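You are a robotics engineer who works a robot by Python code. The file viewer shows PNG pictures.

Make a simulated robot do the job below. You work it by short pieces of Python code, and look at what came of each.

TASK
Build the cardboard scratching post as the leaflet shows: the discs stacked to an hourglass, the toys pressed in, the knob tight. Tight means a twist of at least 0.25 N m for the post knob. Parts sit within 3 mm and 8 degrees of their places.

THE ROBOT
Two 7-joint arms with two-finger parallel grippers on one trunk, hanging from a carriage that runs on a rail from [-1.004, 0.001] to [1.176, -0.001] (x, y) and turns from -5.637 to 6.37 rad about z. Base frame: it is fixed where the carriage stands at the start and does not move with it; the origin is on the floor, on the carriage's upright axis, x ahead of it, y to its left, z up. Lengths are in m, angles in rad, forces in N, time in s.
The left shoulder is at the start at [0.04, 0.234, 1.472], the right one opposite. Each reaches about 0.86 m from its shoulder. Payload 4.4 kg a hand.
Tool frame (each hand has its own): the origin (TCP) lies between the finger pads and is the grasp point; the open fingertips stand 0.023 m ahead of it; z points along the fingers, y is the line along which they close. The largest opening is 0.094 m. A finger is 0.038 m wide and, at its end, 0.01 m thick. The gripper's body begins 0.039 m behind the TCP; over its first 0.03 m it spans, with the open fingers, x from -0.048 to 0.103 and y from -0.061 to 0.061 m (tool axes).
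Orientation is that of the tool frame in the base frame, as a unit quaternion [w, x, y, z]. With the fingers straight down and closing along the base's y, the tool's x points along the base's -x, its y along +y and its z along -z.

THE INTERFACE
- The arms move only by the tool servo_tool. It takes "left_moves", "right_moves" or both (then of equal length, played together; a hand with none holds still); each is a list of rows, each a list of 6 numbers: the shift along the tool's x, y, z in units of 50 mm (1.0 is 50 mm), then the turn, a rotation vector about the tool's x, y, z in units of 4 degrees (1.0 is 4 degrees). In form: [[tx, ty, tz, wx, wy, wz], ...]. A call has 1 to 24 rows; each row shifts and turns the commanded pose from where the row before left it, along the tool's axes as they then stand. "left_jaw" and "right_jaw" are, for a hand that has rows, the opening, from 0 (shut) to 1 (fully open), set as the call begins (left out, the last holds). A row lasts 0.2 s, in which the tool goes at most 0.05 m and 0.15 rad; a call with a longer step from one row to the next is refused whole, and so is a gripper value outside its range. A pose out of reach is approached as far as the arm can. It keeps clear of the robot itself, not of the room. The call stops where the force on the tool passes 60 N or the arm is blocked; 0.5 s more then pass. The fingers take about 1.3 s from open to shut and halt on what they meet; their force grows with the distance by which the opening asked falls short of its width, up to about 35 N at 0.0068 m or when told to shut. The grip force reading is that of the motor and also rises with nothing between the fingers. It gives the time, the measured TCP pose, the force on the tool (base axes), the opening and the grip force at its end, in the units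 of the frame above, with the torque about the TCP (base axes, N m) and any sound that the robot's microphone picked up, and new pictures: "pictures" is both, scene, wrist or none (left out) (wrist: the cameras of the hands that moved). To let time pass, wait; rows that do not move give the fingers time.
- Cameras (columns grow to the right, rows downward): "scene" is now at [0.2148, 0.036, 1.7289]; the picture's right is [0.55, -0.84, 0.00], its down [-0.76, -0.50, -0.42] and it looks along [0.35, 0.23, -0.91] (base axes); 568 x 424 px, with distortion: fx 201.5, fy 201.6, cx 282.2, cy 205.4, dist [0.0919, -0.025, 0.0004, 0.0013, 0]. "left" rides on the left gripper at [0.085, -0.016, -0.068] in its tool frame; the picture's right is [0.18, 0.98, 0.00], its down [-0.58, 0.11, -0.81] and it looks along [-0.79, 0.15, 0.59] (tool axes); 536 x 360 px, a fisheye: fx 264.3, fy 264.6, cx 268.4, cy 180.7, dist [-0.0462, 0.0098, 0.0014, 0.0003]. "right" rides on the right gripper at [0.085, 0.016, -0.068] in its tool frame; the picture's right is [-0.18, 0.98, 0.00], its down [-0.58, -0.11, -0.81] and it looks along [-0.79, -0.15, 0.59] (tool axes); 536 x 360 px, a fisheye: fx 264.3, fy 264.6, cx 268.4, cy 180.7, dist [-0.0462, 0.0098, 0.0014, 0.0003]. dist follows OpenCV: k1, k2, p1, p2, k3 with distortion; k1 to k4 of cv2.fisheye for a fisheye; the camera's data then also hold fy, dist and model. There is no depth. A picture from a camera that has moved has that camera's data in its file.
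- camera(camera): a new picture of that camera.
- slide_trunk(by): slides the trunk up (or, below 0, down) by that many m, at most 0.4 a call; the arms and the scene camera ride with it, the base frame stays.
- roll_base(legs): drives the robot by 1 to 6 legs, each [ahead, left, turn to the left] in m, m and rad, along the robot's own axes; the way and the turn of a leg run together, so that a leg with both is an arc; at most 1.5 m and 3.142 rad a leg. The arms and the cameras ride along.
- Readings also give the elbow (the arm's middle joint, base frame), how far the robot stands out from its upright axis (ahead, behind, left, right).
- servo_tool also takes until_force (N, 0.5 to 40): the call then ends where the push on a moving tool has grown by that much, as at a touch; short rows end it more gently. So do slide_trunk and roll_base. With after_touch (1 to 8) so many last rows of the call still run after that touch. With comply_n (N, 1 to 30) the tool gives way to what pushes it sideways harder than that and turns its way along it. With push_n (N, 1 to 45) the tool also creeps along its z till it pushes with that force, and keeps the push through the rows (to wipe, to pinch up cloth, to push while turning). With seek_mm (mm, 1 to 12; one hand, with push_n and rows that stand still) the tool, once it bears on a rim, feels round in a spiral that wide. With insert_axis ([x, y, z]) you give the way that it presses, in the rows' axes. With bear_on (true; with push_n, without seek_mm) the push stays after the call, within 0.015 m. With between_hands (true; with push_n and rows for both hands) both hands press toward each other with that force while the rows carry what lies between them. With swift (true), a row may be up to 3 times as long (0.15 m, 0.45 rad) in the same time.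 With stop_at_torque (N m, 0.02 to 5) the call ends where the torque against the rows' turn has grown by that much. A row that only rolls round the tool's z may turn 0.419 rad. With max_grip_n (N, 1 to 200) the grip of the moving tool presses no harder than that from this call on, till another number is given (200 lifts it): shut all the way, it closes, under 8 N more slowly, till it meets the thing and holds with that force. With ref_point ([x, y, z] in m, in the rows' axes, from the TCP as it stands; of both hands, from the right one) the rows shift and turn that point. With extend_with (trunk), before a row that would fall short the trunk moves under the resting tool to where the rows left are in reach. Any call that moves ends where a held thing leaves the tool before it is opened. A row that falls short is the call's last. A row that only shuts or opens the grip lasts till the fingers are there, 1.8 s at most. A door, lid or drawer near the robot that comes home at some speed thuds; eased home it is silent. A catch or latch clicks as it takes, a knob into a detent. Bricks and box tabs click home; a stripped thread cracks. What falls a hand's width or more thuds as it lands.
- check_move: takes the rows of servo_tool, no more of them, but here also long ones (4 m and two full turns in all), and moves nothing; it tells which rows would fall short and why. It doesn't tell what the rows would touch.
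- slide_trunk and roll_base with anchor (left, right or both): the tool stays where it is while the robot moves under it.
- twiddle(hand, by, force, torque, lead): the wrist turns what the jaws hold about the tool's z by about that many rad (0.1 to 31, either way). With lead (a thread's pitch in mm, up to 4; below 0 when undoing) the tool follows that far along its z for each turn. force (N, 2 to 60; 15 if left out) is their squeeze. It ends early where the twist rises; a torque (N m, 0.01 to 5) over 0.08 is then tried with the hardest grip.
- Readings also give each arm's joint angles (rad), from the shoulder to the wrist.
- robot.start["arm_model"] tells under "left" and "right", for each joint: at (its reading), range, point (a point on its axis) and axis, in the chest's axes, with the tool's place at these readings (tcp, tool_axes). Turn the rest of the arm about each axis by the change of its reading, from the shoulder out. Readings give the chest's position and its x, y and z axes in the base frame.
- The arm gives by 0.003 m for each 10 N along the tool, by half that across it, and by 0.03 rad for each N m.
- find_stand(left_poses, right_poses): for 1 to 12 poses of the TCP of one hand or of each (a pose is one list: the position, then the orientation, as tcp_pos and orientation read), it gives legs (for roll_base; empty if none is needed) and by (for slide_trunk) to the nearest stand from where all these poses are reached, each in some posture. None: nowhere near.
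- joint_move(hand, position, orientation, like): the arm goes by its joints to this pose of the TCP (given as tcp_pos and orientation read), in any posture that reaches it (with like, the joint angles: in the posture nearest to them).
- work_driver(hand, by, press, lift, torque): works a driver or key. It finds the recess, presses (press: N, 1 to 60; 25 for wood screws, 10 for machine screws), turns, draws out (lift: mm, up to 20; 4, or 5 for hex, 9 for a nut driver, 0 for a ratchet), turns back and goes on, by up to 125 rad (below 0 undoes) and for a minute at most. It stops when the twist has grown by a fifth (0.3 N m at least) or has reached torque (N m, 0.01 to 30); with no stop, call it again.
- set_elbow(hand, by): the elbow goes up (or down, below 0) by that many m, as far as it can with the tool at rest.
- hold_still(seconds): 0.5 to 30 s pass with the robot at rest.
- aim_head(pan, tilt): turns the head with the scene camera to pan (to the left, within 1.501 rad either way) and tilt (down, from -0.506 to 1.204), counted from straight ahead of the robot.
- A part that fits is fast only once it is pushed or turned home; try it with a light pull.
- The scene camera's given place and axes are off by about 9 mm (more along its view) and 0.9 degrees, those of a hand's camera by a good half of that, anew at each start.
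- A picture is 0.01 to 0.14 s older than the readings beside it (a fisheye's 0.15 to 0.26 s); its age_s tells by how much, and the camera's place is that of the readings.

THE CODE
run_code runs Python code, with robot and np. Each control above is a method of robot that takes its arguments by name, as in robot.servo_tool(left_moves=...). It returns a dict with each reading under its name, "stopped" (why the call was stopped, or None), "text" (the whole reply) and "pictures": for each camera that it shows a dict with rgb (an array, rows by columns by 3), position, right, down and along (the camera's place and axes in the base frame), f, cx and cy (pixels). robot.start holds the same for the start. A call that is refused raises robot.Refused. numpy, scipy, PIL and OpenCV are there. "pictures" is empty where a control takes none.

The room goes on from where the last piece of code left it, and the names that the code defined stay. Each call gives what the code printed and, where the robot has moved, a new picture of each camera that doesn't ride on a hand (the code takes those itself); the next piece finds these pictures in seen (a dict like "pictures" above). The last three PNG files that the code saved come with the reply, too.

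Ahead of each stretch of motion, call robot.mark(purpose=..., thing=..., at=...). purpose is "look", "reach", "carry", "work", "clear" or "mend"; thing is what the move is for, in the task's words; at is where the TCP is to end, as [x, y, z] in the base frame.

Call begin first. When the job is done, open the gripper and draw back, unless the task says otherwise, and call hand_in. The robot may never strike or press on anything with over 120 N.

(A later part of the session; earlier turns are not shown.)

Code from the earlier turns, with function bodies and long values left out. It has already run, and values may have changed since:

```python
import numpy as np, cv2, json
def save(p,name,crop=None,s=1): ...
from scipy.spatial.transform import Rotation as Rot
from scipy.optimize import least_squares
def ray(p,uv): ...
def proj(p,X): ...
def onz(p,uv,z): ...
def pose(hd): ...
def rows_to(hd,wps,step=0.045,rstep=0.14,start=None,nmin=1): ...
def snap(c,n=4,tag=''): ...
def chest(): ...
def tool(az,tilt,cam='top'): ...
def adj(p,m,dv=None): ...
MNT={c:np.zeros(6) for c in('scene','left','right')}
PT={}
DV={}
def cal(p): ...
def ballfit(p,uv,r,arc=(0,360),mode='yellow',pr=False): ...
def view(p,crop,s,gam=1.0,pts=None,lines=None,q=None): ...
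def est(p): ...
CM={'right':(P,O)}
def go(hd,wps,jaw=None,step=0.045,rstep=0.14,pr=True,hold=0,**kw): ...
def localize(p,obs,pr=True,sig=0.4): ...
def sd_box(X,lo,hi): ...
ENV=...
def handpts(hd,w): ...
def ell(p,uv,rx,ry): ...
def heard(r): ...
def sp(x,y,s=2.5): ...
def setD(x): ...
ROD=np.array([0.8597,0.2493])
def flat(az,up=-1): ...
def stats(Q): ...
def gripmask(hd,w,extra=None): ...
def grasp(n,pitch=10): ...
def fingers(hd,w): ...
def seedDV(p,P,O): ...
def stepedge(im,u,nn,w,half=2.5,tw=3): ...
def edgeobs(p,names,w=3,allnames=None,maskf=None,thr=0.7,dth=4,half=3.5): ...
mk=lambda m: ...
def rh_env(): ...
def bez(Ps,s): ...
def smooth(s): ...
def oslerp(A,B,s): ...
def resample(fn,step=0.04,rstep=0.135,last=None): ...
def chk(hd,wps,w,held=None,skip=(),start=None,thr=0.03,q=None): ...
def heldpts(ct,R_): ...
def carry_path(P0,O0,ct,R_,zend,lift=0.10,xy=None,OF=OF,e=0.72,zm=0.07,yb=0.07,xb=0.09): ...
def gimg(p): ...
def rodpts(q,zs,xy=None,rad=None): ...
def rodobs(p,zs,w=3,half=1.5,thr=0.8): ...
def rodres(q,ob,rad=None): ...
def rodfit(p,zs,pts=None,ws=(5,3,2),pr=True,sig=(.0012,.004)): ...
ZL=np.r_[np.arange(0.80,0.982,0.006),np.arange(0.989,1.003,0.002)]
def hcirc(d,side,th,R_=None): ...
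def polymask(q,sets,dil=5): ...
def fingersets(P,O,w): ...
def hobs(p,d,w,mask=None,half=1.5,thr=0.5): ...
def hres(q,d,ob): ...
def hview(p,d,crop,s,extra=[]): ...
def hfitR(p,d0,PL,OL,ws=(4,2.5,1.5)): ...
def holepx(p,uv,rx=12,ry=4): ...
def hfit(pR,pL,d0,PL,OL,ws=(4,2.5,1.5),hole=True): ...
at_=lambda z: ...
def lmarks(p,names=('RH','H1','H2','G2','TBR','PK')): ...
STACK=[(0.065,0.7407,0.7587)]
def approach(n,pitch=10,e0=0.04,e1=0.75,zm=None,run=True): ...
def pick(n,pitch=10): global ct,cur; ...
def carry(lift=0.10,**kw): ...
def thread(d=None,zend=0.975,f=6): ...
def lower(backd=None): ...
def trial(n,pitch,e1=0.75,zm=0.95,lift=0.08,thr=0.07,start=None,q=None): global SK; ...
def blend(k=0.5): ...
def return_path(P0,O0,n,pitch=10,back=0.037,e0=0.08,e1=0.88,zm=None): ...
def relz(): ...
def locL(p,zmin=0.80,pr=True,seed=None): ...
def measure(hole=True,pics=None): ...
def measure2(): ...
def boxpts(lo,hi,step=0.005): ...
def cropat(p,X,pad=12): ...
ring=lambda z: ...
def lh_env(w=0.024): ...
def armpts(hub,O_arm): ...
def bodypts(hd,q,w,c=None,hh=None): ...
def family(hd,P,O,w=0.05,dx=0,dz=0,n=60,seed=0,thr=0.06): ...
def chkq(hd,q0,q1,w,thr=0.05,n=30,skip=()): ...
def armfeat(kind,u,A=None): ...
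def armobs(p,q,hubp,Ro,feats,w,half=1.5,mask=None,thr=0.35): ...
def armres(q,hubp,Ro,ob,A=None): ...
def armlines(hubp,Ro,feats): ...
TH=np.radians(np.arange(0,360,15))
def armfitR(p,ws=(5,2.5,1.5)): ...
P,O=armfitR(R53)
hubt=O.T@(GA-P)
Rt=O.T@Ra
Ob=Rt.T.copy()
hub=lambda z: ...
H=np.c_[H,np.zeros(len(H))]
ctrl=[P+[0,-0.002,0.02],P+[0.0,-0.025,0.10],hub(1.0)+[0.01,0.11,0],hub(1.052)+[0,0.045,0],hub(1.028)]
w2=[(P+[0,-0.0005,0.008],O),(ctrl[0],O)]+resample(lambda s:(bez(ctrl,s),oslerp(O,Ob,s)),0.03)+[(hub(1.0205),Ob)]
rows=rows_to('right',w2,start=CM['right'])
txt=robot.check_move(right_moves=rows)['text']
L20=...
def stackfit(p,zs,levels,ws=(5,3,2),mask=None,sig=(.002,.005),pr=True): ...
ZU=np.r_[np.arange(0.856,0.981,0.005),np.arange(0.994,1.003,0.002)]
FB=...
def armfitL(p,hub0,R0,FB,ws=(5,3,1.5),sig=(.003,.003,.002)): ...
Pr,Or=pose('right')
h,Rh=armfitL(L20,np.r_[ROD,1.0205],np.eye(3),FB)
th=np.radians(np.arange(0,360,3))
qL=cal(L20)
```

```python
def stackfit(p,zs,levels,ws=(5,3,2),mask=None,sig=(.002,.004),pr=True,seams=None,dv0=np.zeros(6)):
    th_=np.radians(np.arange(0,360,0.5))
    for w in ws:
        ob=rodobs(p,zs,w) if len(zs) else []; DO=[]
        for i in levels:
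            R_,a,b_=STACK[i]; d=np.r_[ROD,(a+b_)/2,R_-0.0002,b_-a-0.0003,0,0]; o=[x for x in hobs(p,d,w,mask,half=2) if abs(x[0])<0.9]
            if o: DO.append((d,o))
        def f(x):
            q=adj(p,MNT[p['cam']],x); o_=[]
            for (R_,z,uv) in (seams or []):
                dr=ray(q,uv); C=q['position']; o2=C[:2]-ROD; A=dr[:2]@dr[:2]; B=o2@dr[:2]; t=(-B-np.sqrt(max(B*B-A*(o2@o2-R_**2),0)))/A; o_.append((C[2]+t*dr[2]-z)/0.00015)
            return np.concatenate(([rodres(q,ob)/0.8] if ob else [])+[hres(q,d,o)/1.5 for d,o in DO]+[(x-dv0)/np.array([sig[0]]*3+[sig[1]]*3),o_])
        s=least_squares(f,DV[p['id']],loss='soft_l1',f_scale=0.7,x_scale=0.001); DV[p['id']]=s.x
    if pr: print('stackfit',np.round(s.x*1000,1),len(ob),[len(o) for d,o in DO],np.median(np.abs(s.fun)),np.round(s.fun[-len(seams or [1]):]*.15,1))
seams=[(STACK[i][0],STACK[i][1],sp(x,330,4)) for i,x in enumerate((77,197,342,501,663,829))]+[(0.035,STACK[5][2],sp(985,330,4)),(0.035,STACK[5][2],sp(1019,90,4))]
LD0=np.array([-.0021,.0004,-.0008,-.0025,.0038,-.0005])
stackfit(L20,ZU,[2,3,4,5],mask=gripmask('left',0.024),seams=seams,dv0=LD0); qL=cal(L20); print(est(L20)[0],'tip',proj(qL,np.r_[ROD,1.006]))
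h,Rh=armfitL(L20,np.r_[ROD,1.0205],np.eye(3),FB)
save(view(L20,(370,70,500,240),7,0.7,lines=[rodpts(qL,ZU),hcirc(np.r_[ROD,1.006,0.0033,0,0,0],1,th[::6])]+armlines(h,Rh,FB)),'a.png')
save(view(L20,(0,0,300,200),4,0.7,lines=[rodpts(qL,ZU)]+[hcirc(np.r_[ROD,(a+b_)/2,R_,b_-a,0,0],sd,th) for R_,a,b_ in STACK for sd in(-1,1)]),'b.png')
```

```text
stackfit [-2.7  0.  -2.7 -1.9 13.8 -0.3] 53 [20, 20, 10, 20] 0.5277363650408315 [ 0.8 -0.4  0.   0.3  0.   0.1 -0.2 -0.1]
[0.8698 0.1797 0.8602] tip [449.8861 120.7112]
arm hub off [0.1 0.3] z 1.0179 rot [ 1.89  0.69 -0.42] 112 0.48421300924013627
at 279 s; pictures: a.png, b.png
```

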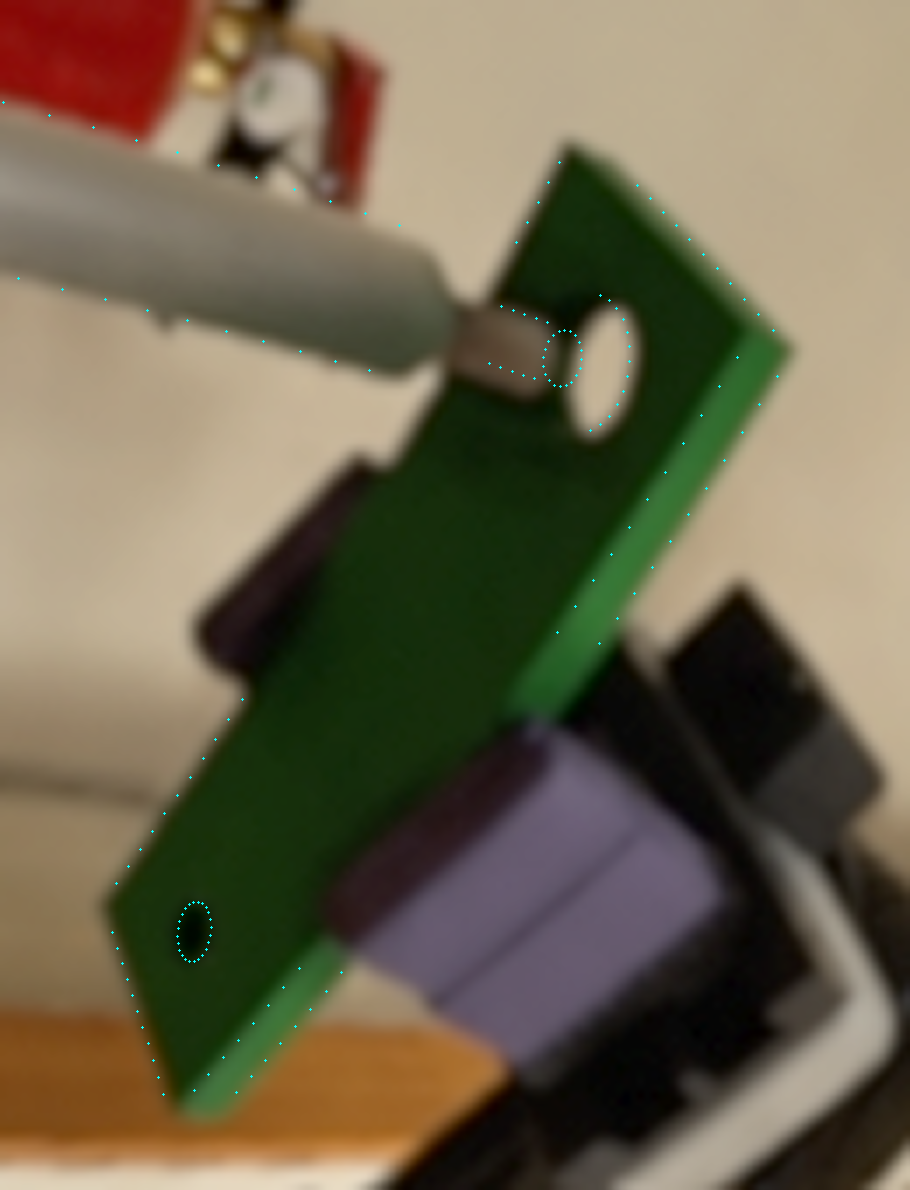

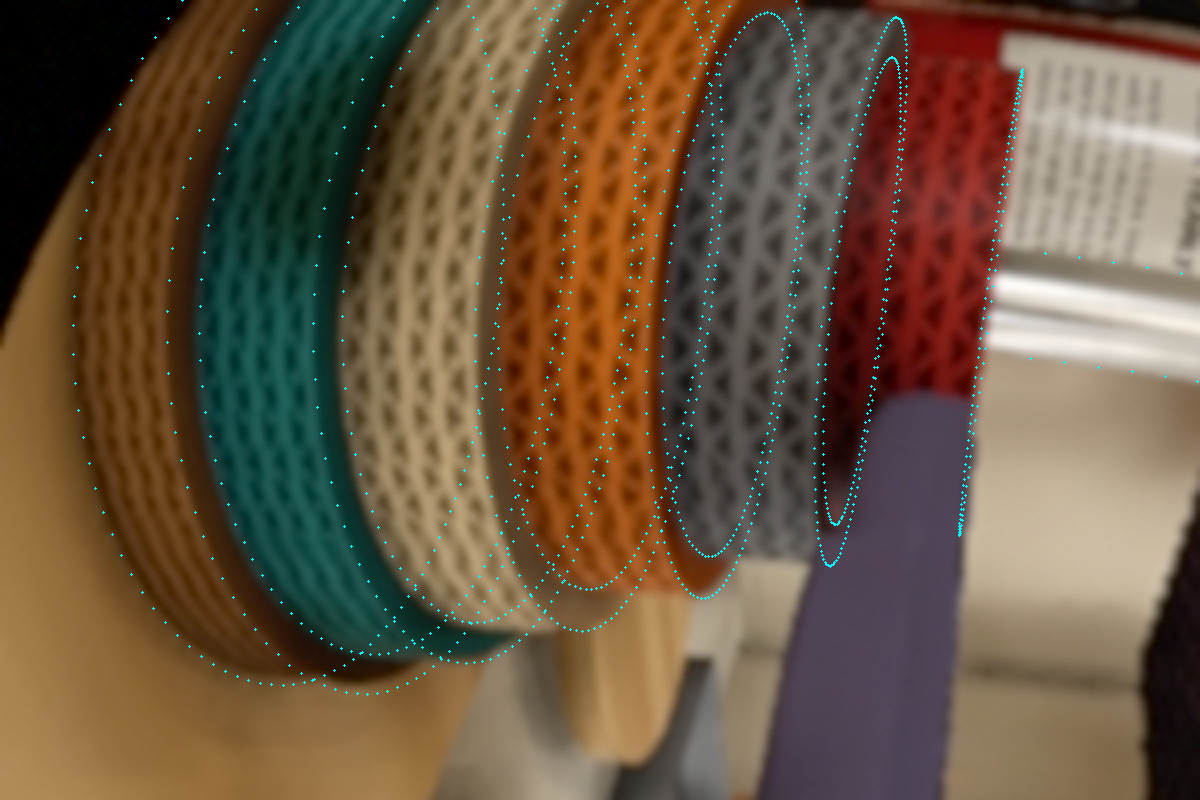

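```python
P,O=CM['right']
r=go('right',[(P+[0.0008,0.0003,-0.024],O,0.005)],until_force=4,hold=1); print(heard(r))
R55=snap('right',6); L21=snap('left',6); DV[L21['id']]=DV[L20['id']].copy(); seedDV(L21,*est(L20)); seedDV(R55,*CM['right'])
Pr,Or=pose('right'); print('reading',(Pr+Or@hubt)-np.r_[ROD,0],np.degrees(Rot.from_matrix(Or@Rt).as_rotvec()))
h,Rh=armfitL(L21,np.r_[ROD,0.995],np.eye(3),FB)
P,O=CM['right']
save(view(R55,(240,150,340,220),10,0.6,lines=[rodpts(cal(R55),ZL)]+armlines(P+O@hubt,O@Rt,{'h1':TH})),'a.png'); save(view(L21,(360,70,490,240),7,0.7,lines=[rodpts(cal(L21),ZU)]+armlines(h,Rh,FB)),'b.png')
```

```text
t 280.9 stopped None
right [0.9225, 0.249, 1.0087] [0.001, 0.988, -0.005, -0.155] F [-0.8, -1.1, -0.1] M [0.01, 0.02, 0.01] w 0.0394 22.0 q [0.241, 0.262, -1.08, 2.187, 0.48, -1.745, -0.297] elb [1.2526, 0.1394, 1.0415]
  est [0.9215 0.2496 1.0064]
[]
reading [0.0018 0.0003 0.999 ] [ 0.1615  0.1828 -0.5361]
arm hub off [-0.3 -1.4] z 0.9932 rot [ 2.27  0.69 -0.5 ] 89 0.40837774787988407
at 281 s; pictures: scene, a.png, b.png
```

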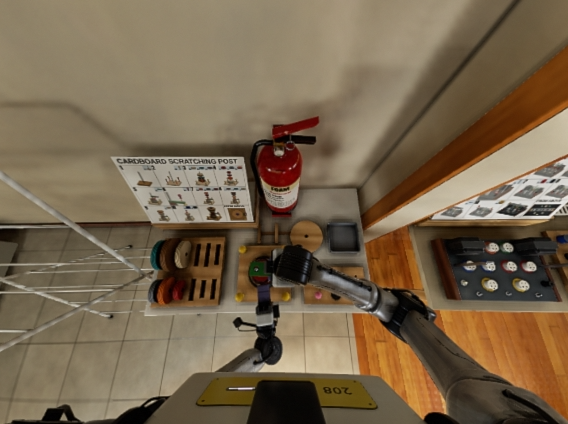

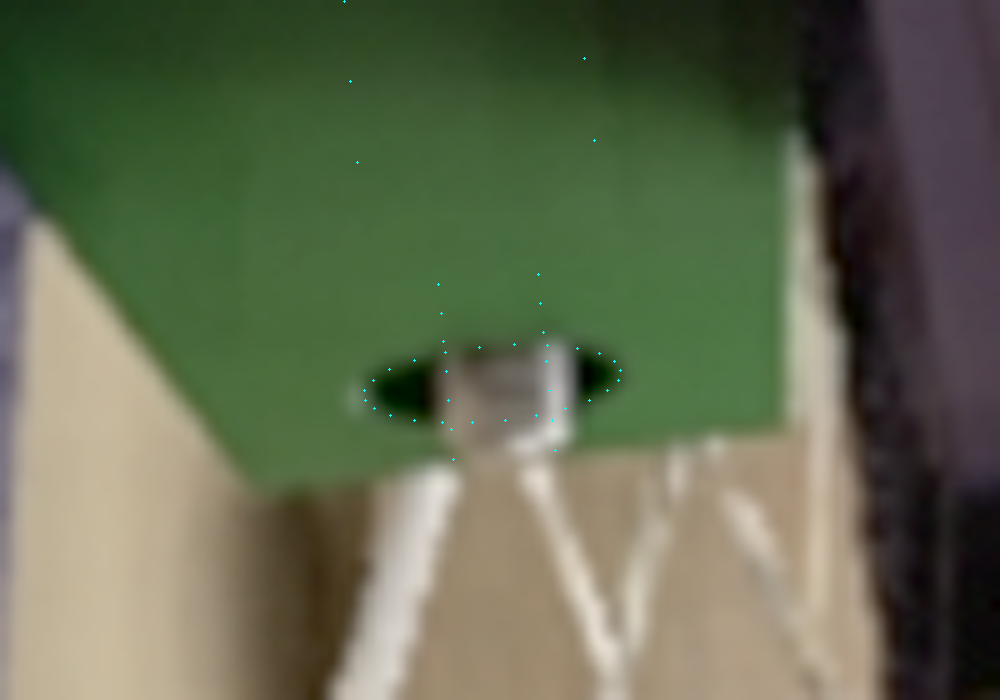

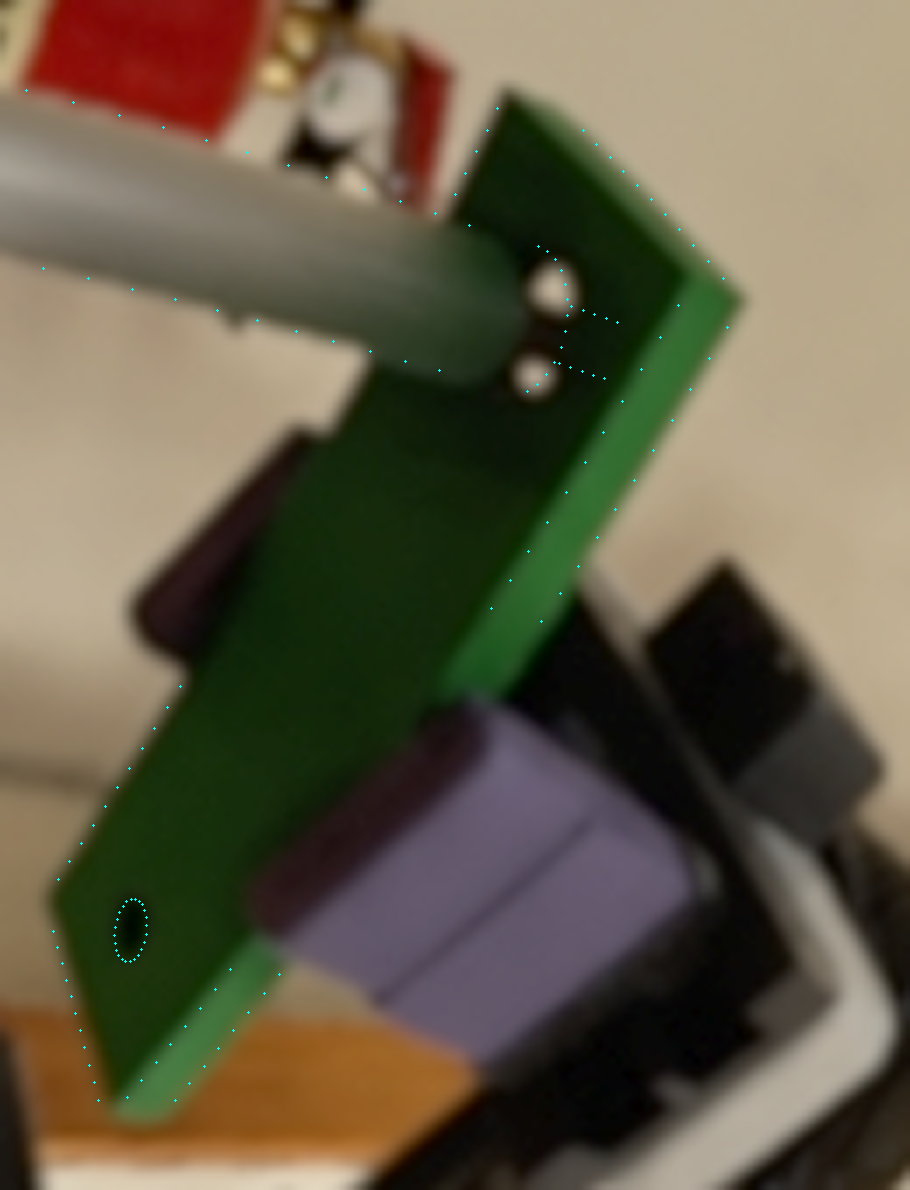

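```python
P,O=CM['right']; zc=(P+O@hubt)[2]; print(zc)
sh=np.array([0.0002,-0.0006,0])
r=go('right',[(P+sh+[0,0,-0.001],O,0.005),(P+sh+[0,0,0.973-zc],O,0.005)],until_force=5,comply_n=1.5); print(heard(r))
if not r['stopped']:
    P,O=CM['right']; zc=(P+O@hubt)[2]
    r=go('right',[(P+[0,0,0.866-zc],O,0.015)],comply_n=1.5); print(heard(r))
R56=snap('right',4); L22=snap('left',4); seedDV(L22,*est(L20)); P,O=CM['right']; print(P+O@hubt)
save(view(R56,(100,0,420,240),3,0.6),'a.png'); save(view(L22,(100,0,420,240),4,0.7),'b.png')
```

```text
0.9964999999999999
t 282.5 stopped None
right [0.9219, 0.2485, 0.9853] [-0.001, 0.988, -0.005, -0.154] F [0.2, -0.8, -1.3] M [-0.01, -0.06, 0.01] w 0.0394 21.9 q [0.222, 0.278, -1.094, 2.135, 0.459, -1.676, -0.319] elb [1.2595, 0.1299, 1.0441]
  est [0.9209 0.2491 0.983 ]
[]
t 284.5 stopped None
right [0.9205, 0.2482, 0.878] [-0.001, 0.988, -0.006, -0.154] F [0.3, 0.1, -0.4] M [-0.01, -0.05, -0.02] w 0.0394 22.0 q [0.164, 0.297, -1.141, 1.854, 0.398, -1.363, -0.417] elb [1.2648, 0.1098, 1.0371]
  est [0.9195 0.2488 0.8757]
[]
[0.8585 0.249  0.8657]
at 285 s; pictures: scene, a.png, b.png
```

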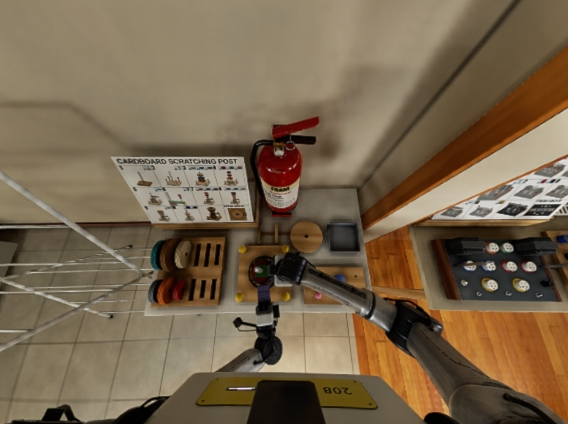

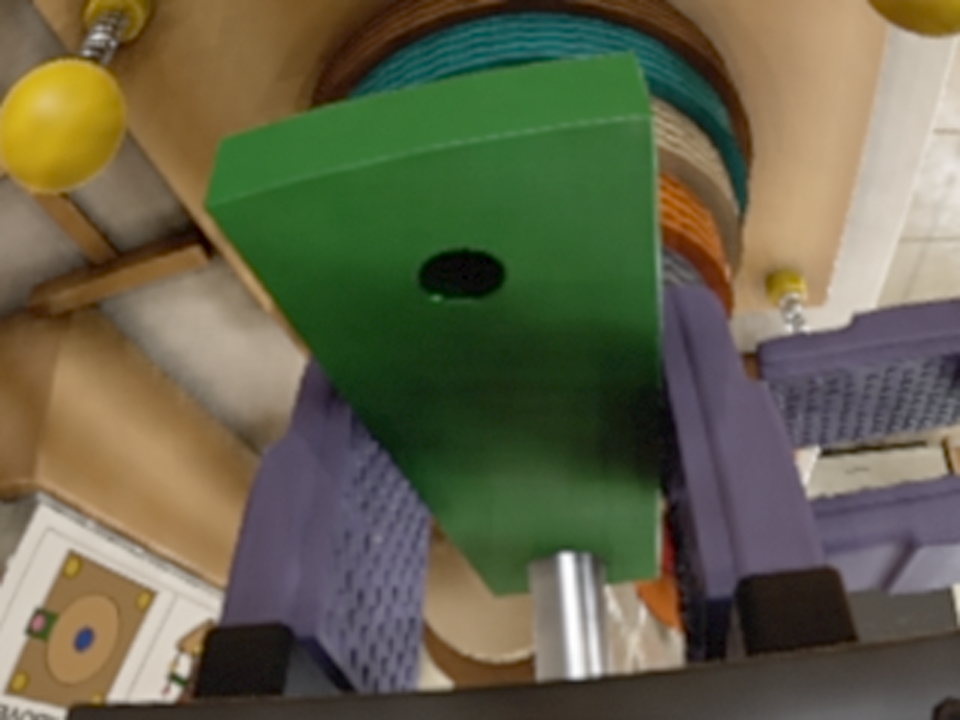

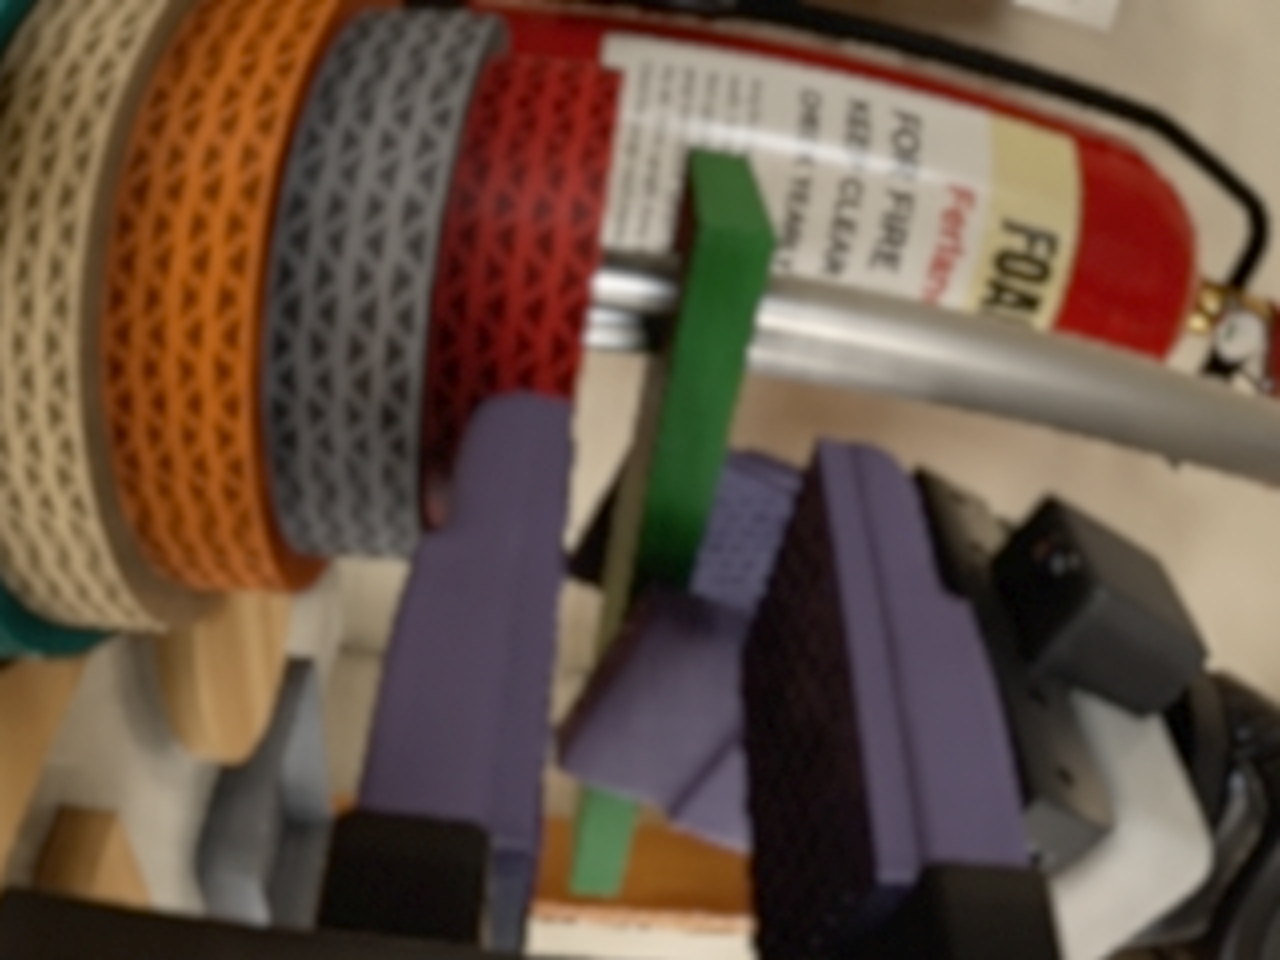

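```python
P,O=CM['right']
r=go('right',[(P+[0,0,-0.006],O,0.004),(P+[0,0,-0.014],O,0.002)],until_force=2.5); print(heard(r)); P,O=CM['right']; print(P+O@hubt)
L23=snap('left',4); seedDV(L23,*est(L20))
if r['stopped']:
    robot.mark(purpose='clear',thing='green arm',at=list(map(float,P)))
    r=go('right',[],jaw=0.050,hold=2); print(heard(r))
R57=snap('right',4); L24=snap('left',4); seedDV(L24,*est(L20))
save(view(R57,(100,0,420,240),3,0.6),'a.png'); save(np.hstack([view(L23,(190,0,330,240),4,0.7),view(L24,(190,0,330,240),4,0.7)]),'b.png')
```

```text
t 285.9 stopped stopped in row 4 (right hand): the force on the tool changed by as much as was asked; the commanded pose now lies on the row's line, as far along as the tool got
right [0.9197, 0.2492, 0.8704] [0.0, 0.988, -0.007, -0.154] F [-0.2, -0.4, 0.4] M [-0.03, 0.03, -0.03] w 0.0394 22.0 q [0.161, 0.295, -1.143, 1.836, 0.398, -1.346, -0.422] elb [1.2671, 0.1071, 1.0371]
  est [0.9187 0.2498 0.8681]
[]
[0.8577 0.2501 0.8581]
t 286.8 stopped None
right [0.9197, 0.2492, 0.8704] [0.0, 0.988, -0.007, -0.154] F [-0.4, 0.8, 0.1] M [0.03, -0.01, -0.03] w 0.0503 0.1 q [0.162, 0.295, -1.143, 1.834, 0.398, -1.346, -0.422] elb [1.2671, 0.1071, 1.0371]
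  est [0.9187 0.2498 0.8681]
[]
at 287 s; pictures: scene, a.png, b.png
```

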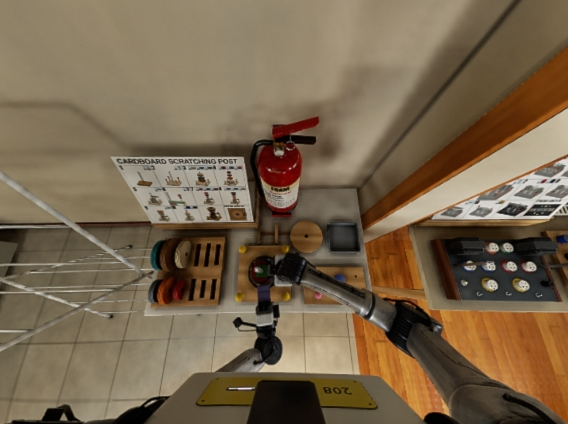

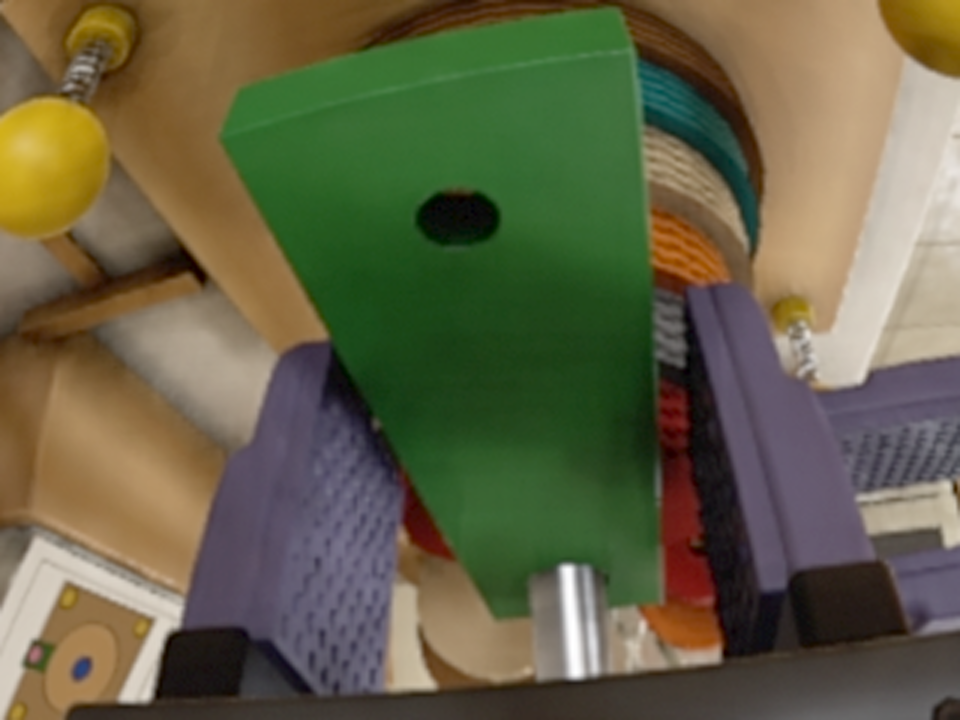

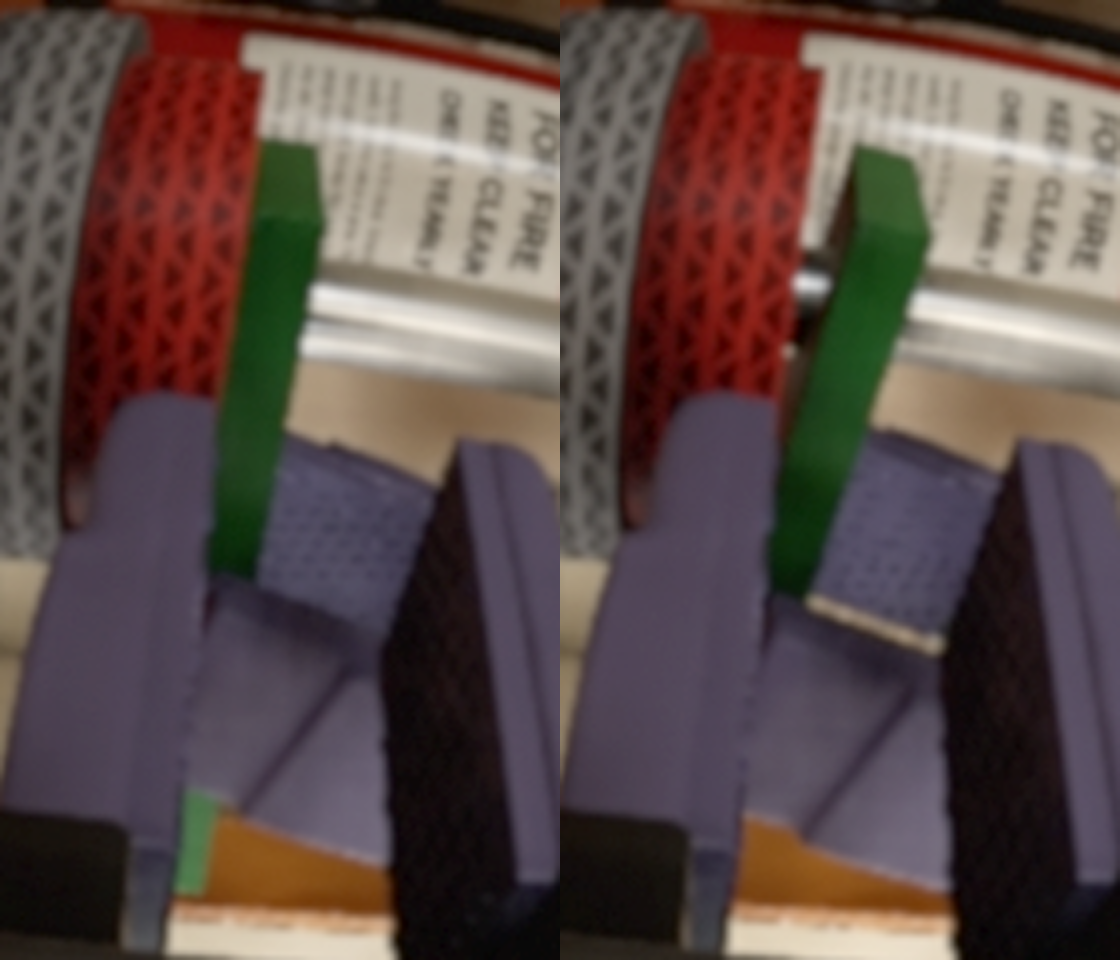

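```python
CM['left']=est(L20); seedDV(R57,*CM['right'])
def posechk(hd,P,O,w,envs):
    X,r,nm=handpts(hd,w); G=lambda a,b,c:np.array(np.meshgrid(a,b,c)).reshape(3,-1).T; ls=np.linspace
    X2=np.vstack([G([-.028,.028],ls(-.055,.055,23),ls(-.04,-.09,11)),G(ls(-.028,.028,12),[-.055,.055],ls(-.04,-.09,11)),G(ls(-.028,.028,12),ls(-.055,.055,23),[-.04]),G(ls(-.019,.019,9),[-w/2-.0105,-w/2],ls(0.003,.023,5)),G(ls(-.019,.019,9),[-w/2-.014,-w/2],ls(-.04,.003,9))])
    W=np.vstack([X,X2])@O.T+P; rr=np.r_[r,np.zeros(len(X2))]
    return {e:round(float((ENV[e](W)-rr).min()),4) for e in envs}
res=[]
for az in range(50,105,5):
    for Dx in(0.055,0.06,0.065,0.07,0.075):
        for yt in(0.246,0.252,0.258):
            O=flat(az,1); tip=np.array([ROD[0]+Dx,yt,0.8527]); P=tip-O[:,2]*0.023
            c_=posechk('left',P,O,0.026,('stack','toyFR','toyFL')); c2=posechk('left',P-O[:,2]*0.025,O,0.026,('stack','toyFR','toyFL'))
            corner=(tip-O[:,0]*0.019)[0]; res.append((min(min(c_.values()),min(c2.values())),az,Dx,yt,c_,c2,round(corner,3)))
res.sort(key=lambda t:-t[0])
for t in res[:14]: print(t)
```

```text
(0.0039, 70, 0.07, 0.246, {'stack': 0.0053, 'toyFR': 0.0039, 'toyFL': 0.0246}, {'stack': 0.0071, 'toyFR': 0.0086, 'toyFL': 0.0133}, np.float64(0.948))
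(0.0031, 65, 0.075, 0.246, {'stack': 0.0031, 'toyFR': 0.0056, 'toyFL': 0.0297}, {'stack': 0.0094, 'toyFR': 0.0113, 'toyFL': 0.014}, np.float64(0.952))
(0.003, 65, 0.07, 0.246, {'stack': 0.003, 'toyFR': 0.01, 'toyFL': 0.0266}, {'stack': 0.0049, 'toyFR': 0.0161, 'toyFL': 0.0114}, np.float64(0.947))
(0.003, 70, 0.07, 0.252, {'stack': 0.003, 'toyFR': 0.0059, 'toyFL': 0.0273}, {'stack': 0.0049, 'toyFR': 0.0075, 'toyFL': 0.014}, np.float64(0.948))
(0.0022, 70, 0.065, 0.246, {'stack': 0.0022, 'toyFR': 0.0085, 'toyFL': 0.0213}, {'stack': 0.0026, 'toyFR': 0.0133, 'toyFL': 0.0107}, np.float64(0.943))
(0.0022, 75, 0.065, 0.246, {'stack': 0.0037, 'toyFR': 0.0022, 'toyFL': 0.0216}, {'stack': 0.0051, 'toyFR': 0.0057, 'toyFL': 0.0153}, np.float64(0.943))
(0.0021, 70, 0.075, 0.258, {'stack': 0.0021, 'toyFR': 0.0033, 'toyFL': 0.0337}, {'stack': 0.0075, 'toyFR': 0.0033, 'toyFL': 0.0183}, np.float64(0.953))
(0.0021, 75, 0.065, 0.252, {'stack': 0.0021, 'toyFR': 0.0036, 'toyFL': 0.0234}, {'stack': 0.0024, 'toyFR': 0.0045, 'toyFL': 0.0149}, np.float64(0.943))
(0.0014, 65, 0.075, 0.252, {'stack': 0.0014, 'toyFR': 0.008, 'toyFL': 0.0331}, {'stack': 0.0068, 'toyFR': 0.0105, 'toyFL': 0.0157}, np.float64(0.952))
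(0.0014, 70, 0.075, 0.252, {'stack': 0.0032, 'toyFR': 0.0014, 'toyFL': 0.0307}, {'stack': 0.0096, 'toyFR': 0.0027, 'toyFL': 0.0171}, np.float64(0.953))
(0.0009, 60, 0.075, 0.246, {'stack': 0.0009, 'toyFR': 0.0115, 'toyFL': 0.0338}, {'stack': 0.0066, 'toyFR': 0.0187, 'toyFL': 0.015}, np.float64(0.951))
(0.0005, 75, 0.065, 0.258, {'stack': 0.0005, 'toyFR': 0.0051, 'toyFL': 0.0258}, {'stack': 0.0005, 'toyFR': 0.0051, 'toyFL': 0.015}, np.float64(0.943))
(0.0005, 75, 0.07, 0.258, {'stack': 0.003, 'toyFR': 0.0005, 'toyFL': 0.0293}, {'stack': 0.0054, 'toyFR': 0.0005, 'toyFL': 0.0184}, np.float64(0.948))
(0.0003, 65, 0.065, 0.246, {'stack': 0.0003, 'toyFR': 0.0144, 'toyFL': 0.0238}, {'stack': 0.0003, 'toyFR': 0.0209, 'toyFL': 0.0094}, np.float64(0.942))
at 287 s; pictures: none, as the robot has not moved
```

```python
lh_env(); ENV['garm']=lambda X:sd_box(X,[0.839,0.229,0.838],[0.98,0.27,0.864])
P,O=CM['right']; Ok=tool(180,20,'under'); BZ=0.012
Gk=PT['PK']-Ok[:,2]*BZ; prek=Gk-Ok[:,2]*0.036
ctrl=[P+[0.004,0,0.028],P+[0.03,-0.005,0.06],np.array([1.05,0.19,0.91]),prek+[0.008,0,0.04],prek]
w1=[(P+[0.001,0,0.012],O),(ctrl[0],O)]+resample(lambda s:(bez(ctrl,s),oslerp(O,Ok,s)),0.035)
qe=chk('right',w1,0.046,thr=0.03)
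qe=chk('right',[(Gk,Ok)],0.042,thr=0.03,start=w1[-1],q=qe,skip=('pink',))
rows=rows_to('right',w1,start=CM['right']); txt=robot.check_move(right_moves=rows)['text']; print(len(rows),txt[:200])
if txt.startswith('every') and chk.mg>0.1:
    robot.mark(purpose='reach',thing='pink spring toy',at=list(map(float,Gk)))
    r=go('right',w1,hold=1); print(heard(r)); R58=snap('right',6); seedDV(R58,*CM['right'])
    save(view(R58,(0,0,536,240),2.5,0.7,pts={k:PT[k] for k in('PK','FR','H1','H2','bFL','bBL','pFR','W')}),'a.png')
```

```text
9 wps; margin 0.39 (J4) minJ2 0.29 min|J6| 0.94 q [-0.07  0.74 -1.1   1.95  0.44 -0.94 -0.53] {'rod': '0.019 body @0', 'stack': '0.011 finger @0', 'lhand': '0.015 finger @1', 'garm': '0.002 finger @0', 'pink': '0.016 finger @8'}
1 wps; margin 0.56 (J4) minJ2 0.67 min|J6| 0.88 q [-0.06  0.67 -1.12  1.82  0.43 -0.88 -0.56] {'board': '0.019 finger @0'}
9 every row is in reach
t 289.2 stopped None
right [1.094, 0.1626, 0.8182] [-0.002, 0.984, -0.003, -0.178] F [0.2, 0.6, -0.4] M [0.02, 0.03, -0.01] w 0.0503 0.1 q [-0.07, 0.754, -1.108, 1.96, 0.443, -0.929, -0.522] elb [1.419, 0.0307, 1.1061]
  est [1.0915 0.1635 0.8177]
[]
at 289 s; pictures: scene, a.png
```

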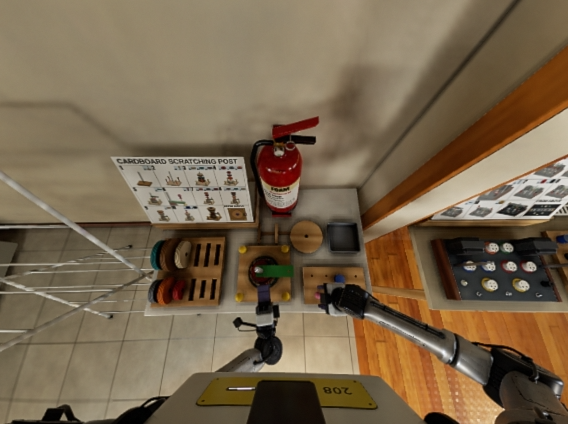

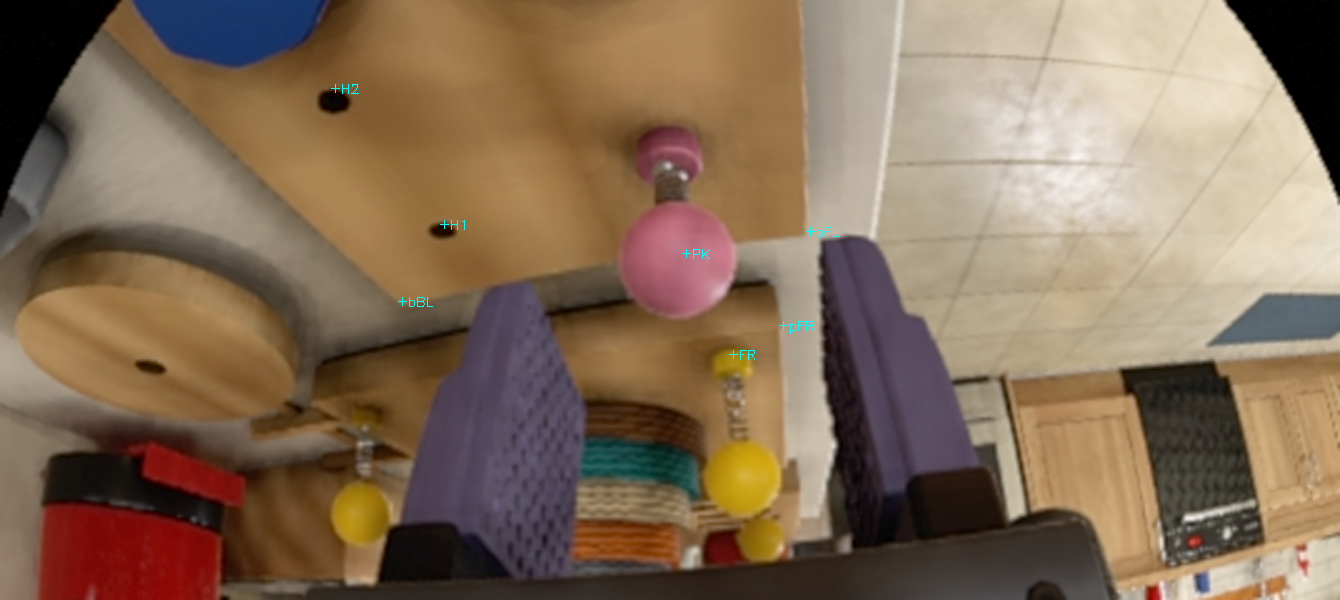

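```python
PT['TFR']=np.array([0.948,0.1608,0.7934])
ob=dict(H1=ell(R58,sp(443,230),8,5),H2=ell(R58,sp(334,101),9,7),RH=ell(R58,sp(151,367),8,5),TBR=ballfit(R58,sp(361,513),12.5)[0],TFR=ballfit(R58,sp(742,478),15)[0],bFL=sp(806,236))
localize(R58,ob); P,O=est(R58); print(P-CM['right'][0],P-pose('right')[0],np.degrees(Rot.from_matrix(O@Ok.T).as_rotvec()))
q=cal(R58); uv,ar=ballfit(R58,sp(677,260),23,mode='pink',pr=True,arc=(-60,240)); dr=ray(q,uv)
for rr in(0.012,0.0125,0.013): print(rr,q['position']+dr*rr/np.sin(ar))
print('ray through PK z',onz(q,uv,0.7726))
PKc=q['position']+dr*0.0125/np.sin(ar)
th=np.radians(np.arange(0,360,10))
def toylines(base,u,zs=((0,0.008),(0.006,0.008)),peg=None):
    u=np.array(u,float); e1=np.cross(u,[0,1.,0]); e1/=np.linalg.norm(e1); e2=np.cross(u,e1)
    return [base+u*z+r_*(np.cos(th)[:,None]*e1+np.sin(th)[:,None]*e2) for z,r_ in list(zs)+list(peg or [])]
save(view(R58,(230,35,310,135),9,0.7,lines=toylines(np.array([PKc[0],PKc[1],0.737]),[0,0,1])),'a.png')
```

```text
dv [ 1.5  0.1 -1.8  0.9  1.4 -0.1] res [ 0.3  0.1  0.   0.  -0.3 -0.7  0.2  0.5  0.6  0.5 -0.9 -0.5]
[ 0.0034 -0.0023 -0.0001] [ 0.0009 -0.0014 -0.0006] [ 0.0621  0.4853 -0.3746]
ball [270.4929 103.5228] 22.85535956774103 0.12467864059795611 50
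0.012 [1.0831 0.1629 0.7773]
0.0125 [1.0782 0.1635 0.7741]
0.013 [1.0734 0.1641 0.771 ]
ray through PK z [1.0758 0.1638 0.7726]
at 289 s; pictures: a.png
```

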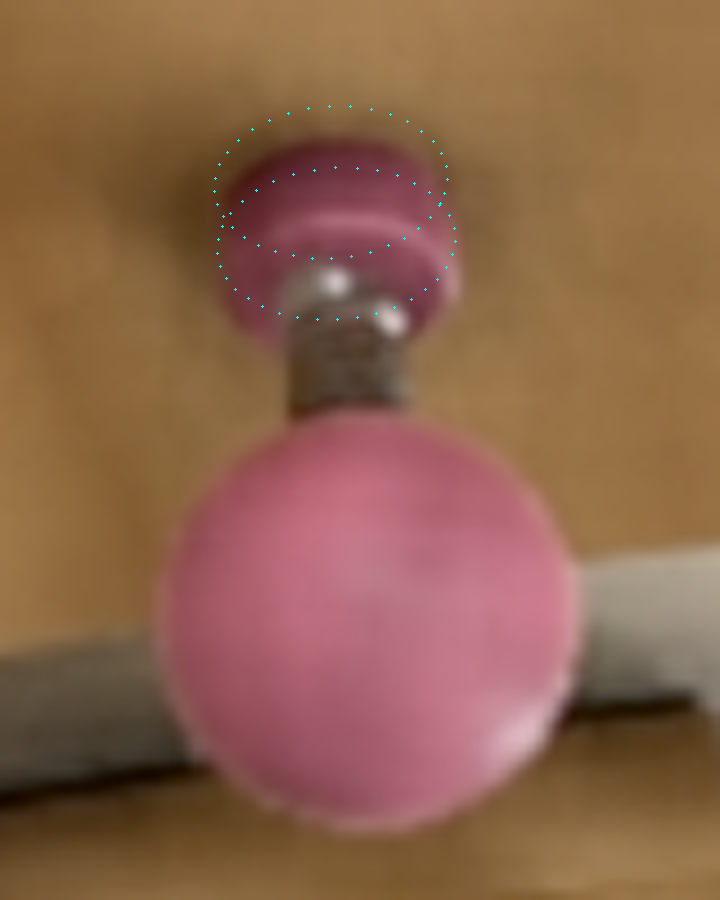

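```python
PT['PK']=np.array([1.0745,0.1640,0.7718]); CM['right']=(P,O); Gk=PT['PK']-Ok[:,2]*BZ
r=go('right',[(Gk-Ok[:,2]*0.02,Ok,0.016),(Gk,Ok,0.011)],jaw=0.040,hold=1)
R59=snap('right',6); seedDV(R59,*CM['right'])
def pball(p,guess,arc=(0,360)):
    q=cal(p); uv=proj(q,guess); r0=np.arcsin(0.013/np.linalg.norm(guess-q['position']))*264
    uv,ar=ballfit(p,uv,r0,mode='pink',pr=True,arc=arc); return q['position']+ray(q,uv)*0.013/np.sin(ar)
B=pball(R59,PT['PK']); P,O=est(R59); print('ball in tool',O.T@(B-P))
save(view(R59,(100,0,420,240),3,0.7,lines=toylines(np.r_[PT['PK'][:2],0.737],[0,0,1],((0,.008),(.007,.008)))),'a.png')
if abs((O.T@(B-P))[1])<0.002:
    r=go('right',[],jaw=0,max_grip_n=30); R60=snap('right',6); seedDV(R60,*CM['right'])
    save(view(R60,(100,0,420,240),3,0.7,lines=toylines(np.r_[PT['PK'][:2],0.737],[0,0,1],((0,.008),(.007,.008)))),'b.png')
```

```text
t 290.5 stopped None
right [1.0765, 0.1642, 0.7851] [0.0, 0.985, 0.001, -0.171] F [-0.1, -0.3, -0.3] M [0.01, -0.01, 0.03] w 0.0398 0.1 q [-0.051, 0.668, -1.131, 1.827, 0.426, -0.894, -0.548] elb [1.3899, 0.0322, 1.0843]
  est [1.0786 0.164  0.7831]
ball [274.9541 146.5002] 29.471581452165516 0.2001423063587765 53
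ball in tool [ 0.0018 -0.0001  0.0116]
t 291.4 stopped None
right [1.0764, 0.1642, 0.785] [0.0, 0.985, 0.001, -0.171] F [-0.6, -1.0, 0.0] M [0.02, 0.01, -0.02] w 0.0238 26.8 q [-0.051, 0.668, -1.131, 1.827, 0.426, -0.894, -0.548] elb [1.3899, 0.0322, 1.0843]
  est [1.0786 0.164  0.7831]
at 291 s; pictures: scene, a.png, b.png
```

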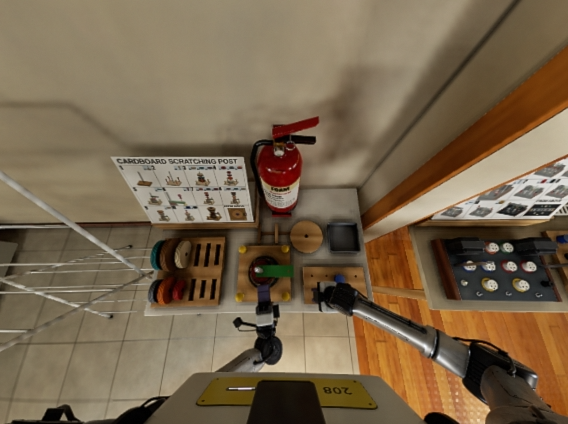

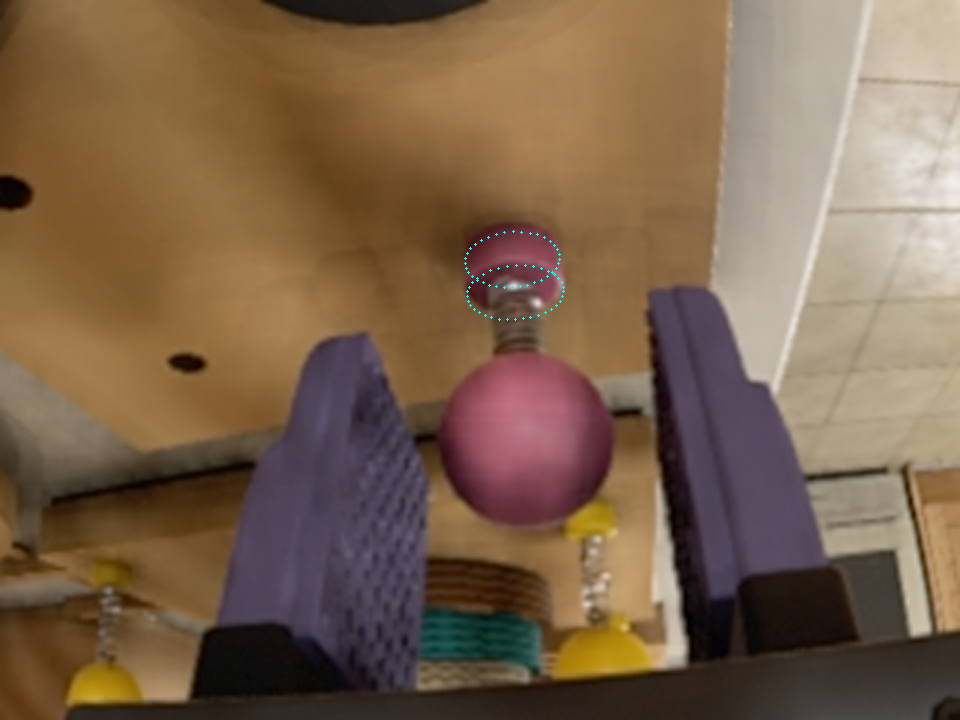

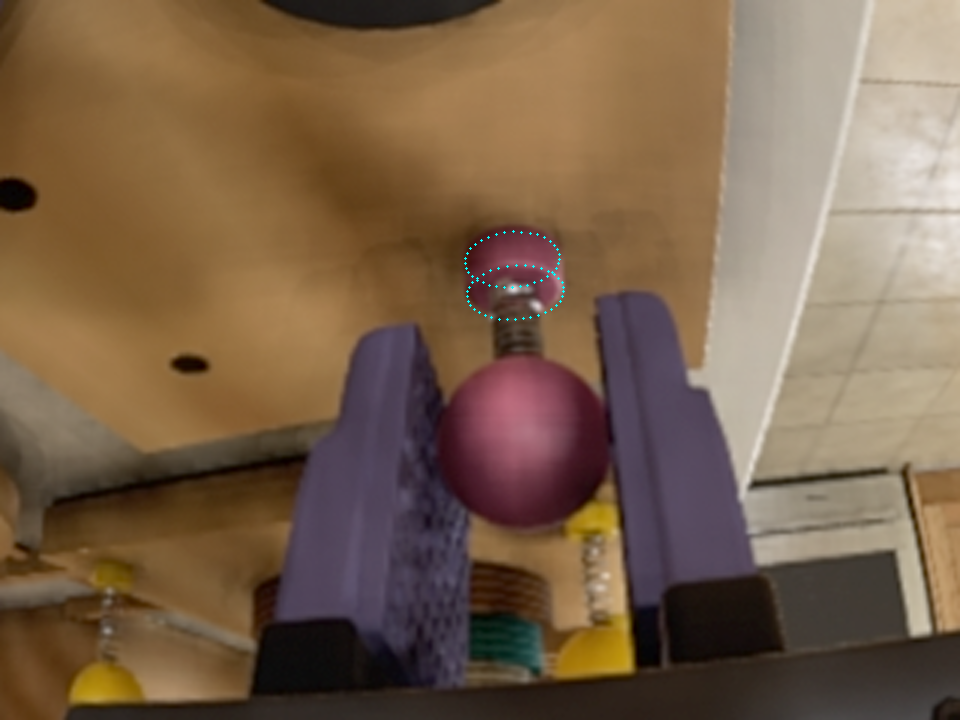

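```python
ob=dict(H1=ell(R60,sp(189,364,3)+[100,0],8,5),H2=ell(R60,sp(15,194,3)+[100,0],9,7),bBL=sp(142,453,3)+[100,0],bFL=sp(704,372,3)+[100,0])
localize(R60,ob); P,O=est(R60); print(P-Gk,np.degrees(Rot.from_matrix(O@Ok.T).as_rotvec())); CM['right']=(P,O)
B=pball(R60,PT['PK'],arc=(200,340)); B2=pball(R60,PT['PK'],arc=(40,140)); bT=O.T@(PT['PK']-P); uT=O.T@np.array([0,0,-1.]); print(B,B2,bT,uT)
robot.mark(purpose='carry',thing='pink spring toy',at=[0.966,0.2493,0.903])
r=go('right',[(P+[0,0,0.016],O,0.004)],until_force=10); print(heard(r))
R61=snap('right',6); seedDV(R61,*CM['right']); P,O=CM['right']; base=P+O@(bT+uT*0.035)
save(view(R61,(210,40,330,190),7,0.7,lines=toylines(base,-O@uT,((0,.008),(.007,.008),(-0.008,0.004)))),'a.png')
```

```text
dv [ 1.5 -0.3 -2.8  3.6 -2.   4.2] res [ 0.   0.5 -0.3 -0.6  0.7  0.2 -0.4 -0.3]
[-0.0015  0.0006 -0.0005] [ 0.1413 -0.3557  0.2504]
ball [274.6499 146.9138] 28.951930100837334 0.1459041056104181 20
ball [274.9119 153.1137] 24.686723275244226 0.07762229428001932 6
[1.0729 0.1651 0.7704] [1.0531 0.1675 0.7651] [0.0012 0.0006 0.011 ] [0.3362 0.0025 0.9418]
t 292.6 stopped None
right [1.0765, 0.1653, 0.8024] [0.0, 0.985, 0.001, -0.171] F [-0.4, 0.4, -1.3] M [0.01, 0.03, -0.02] w 0.0238 26.9 q [-0.054, 0.688, -1.124, 1.888, 0.422, -0.934, -0.529] elb [1.3971, 0.0303, 1.0898]
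  est [1.0771 0.1646 0.7986]
[]
at 293 s; pictures: scene, a.png
```

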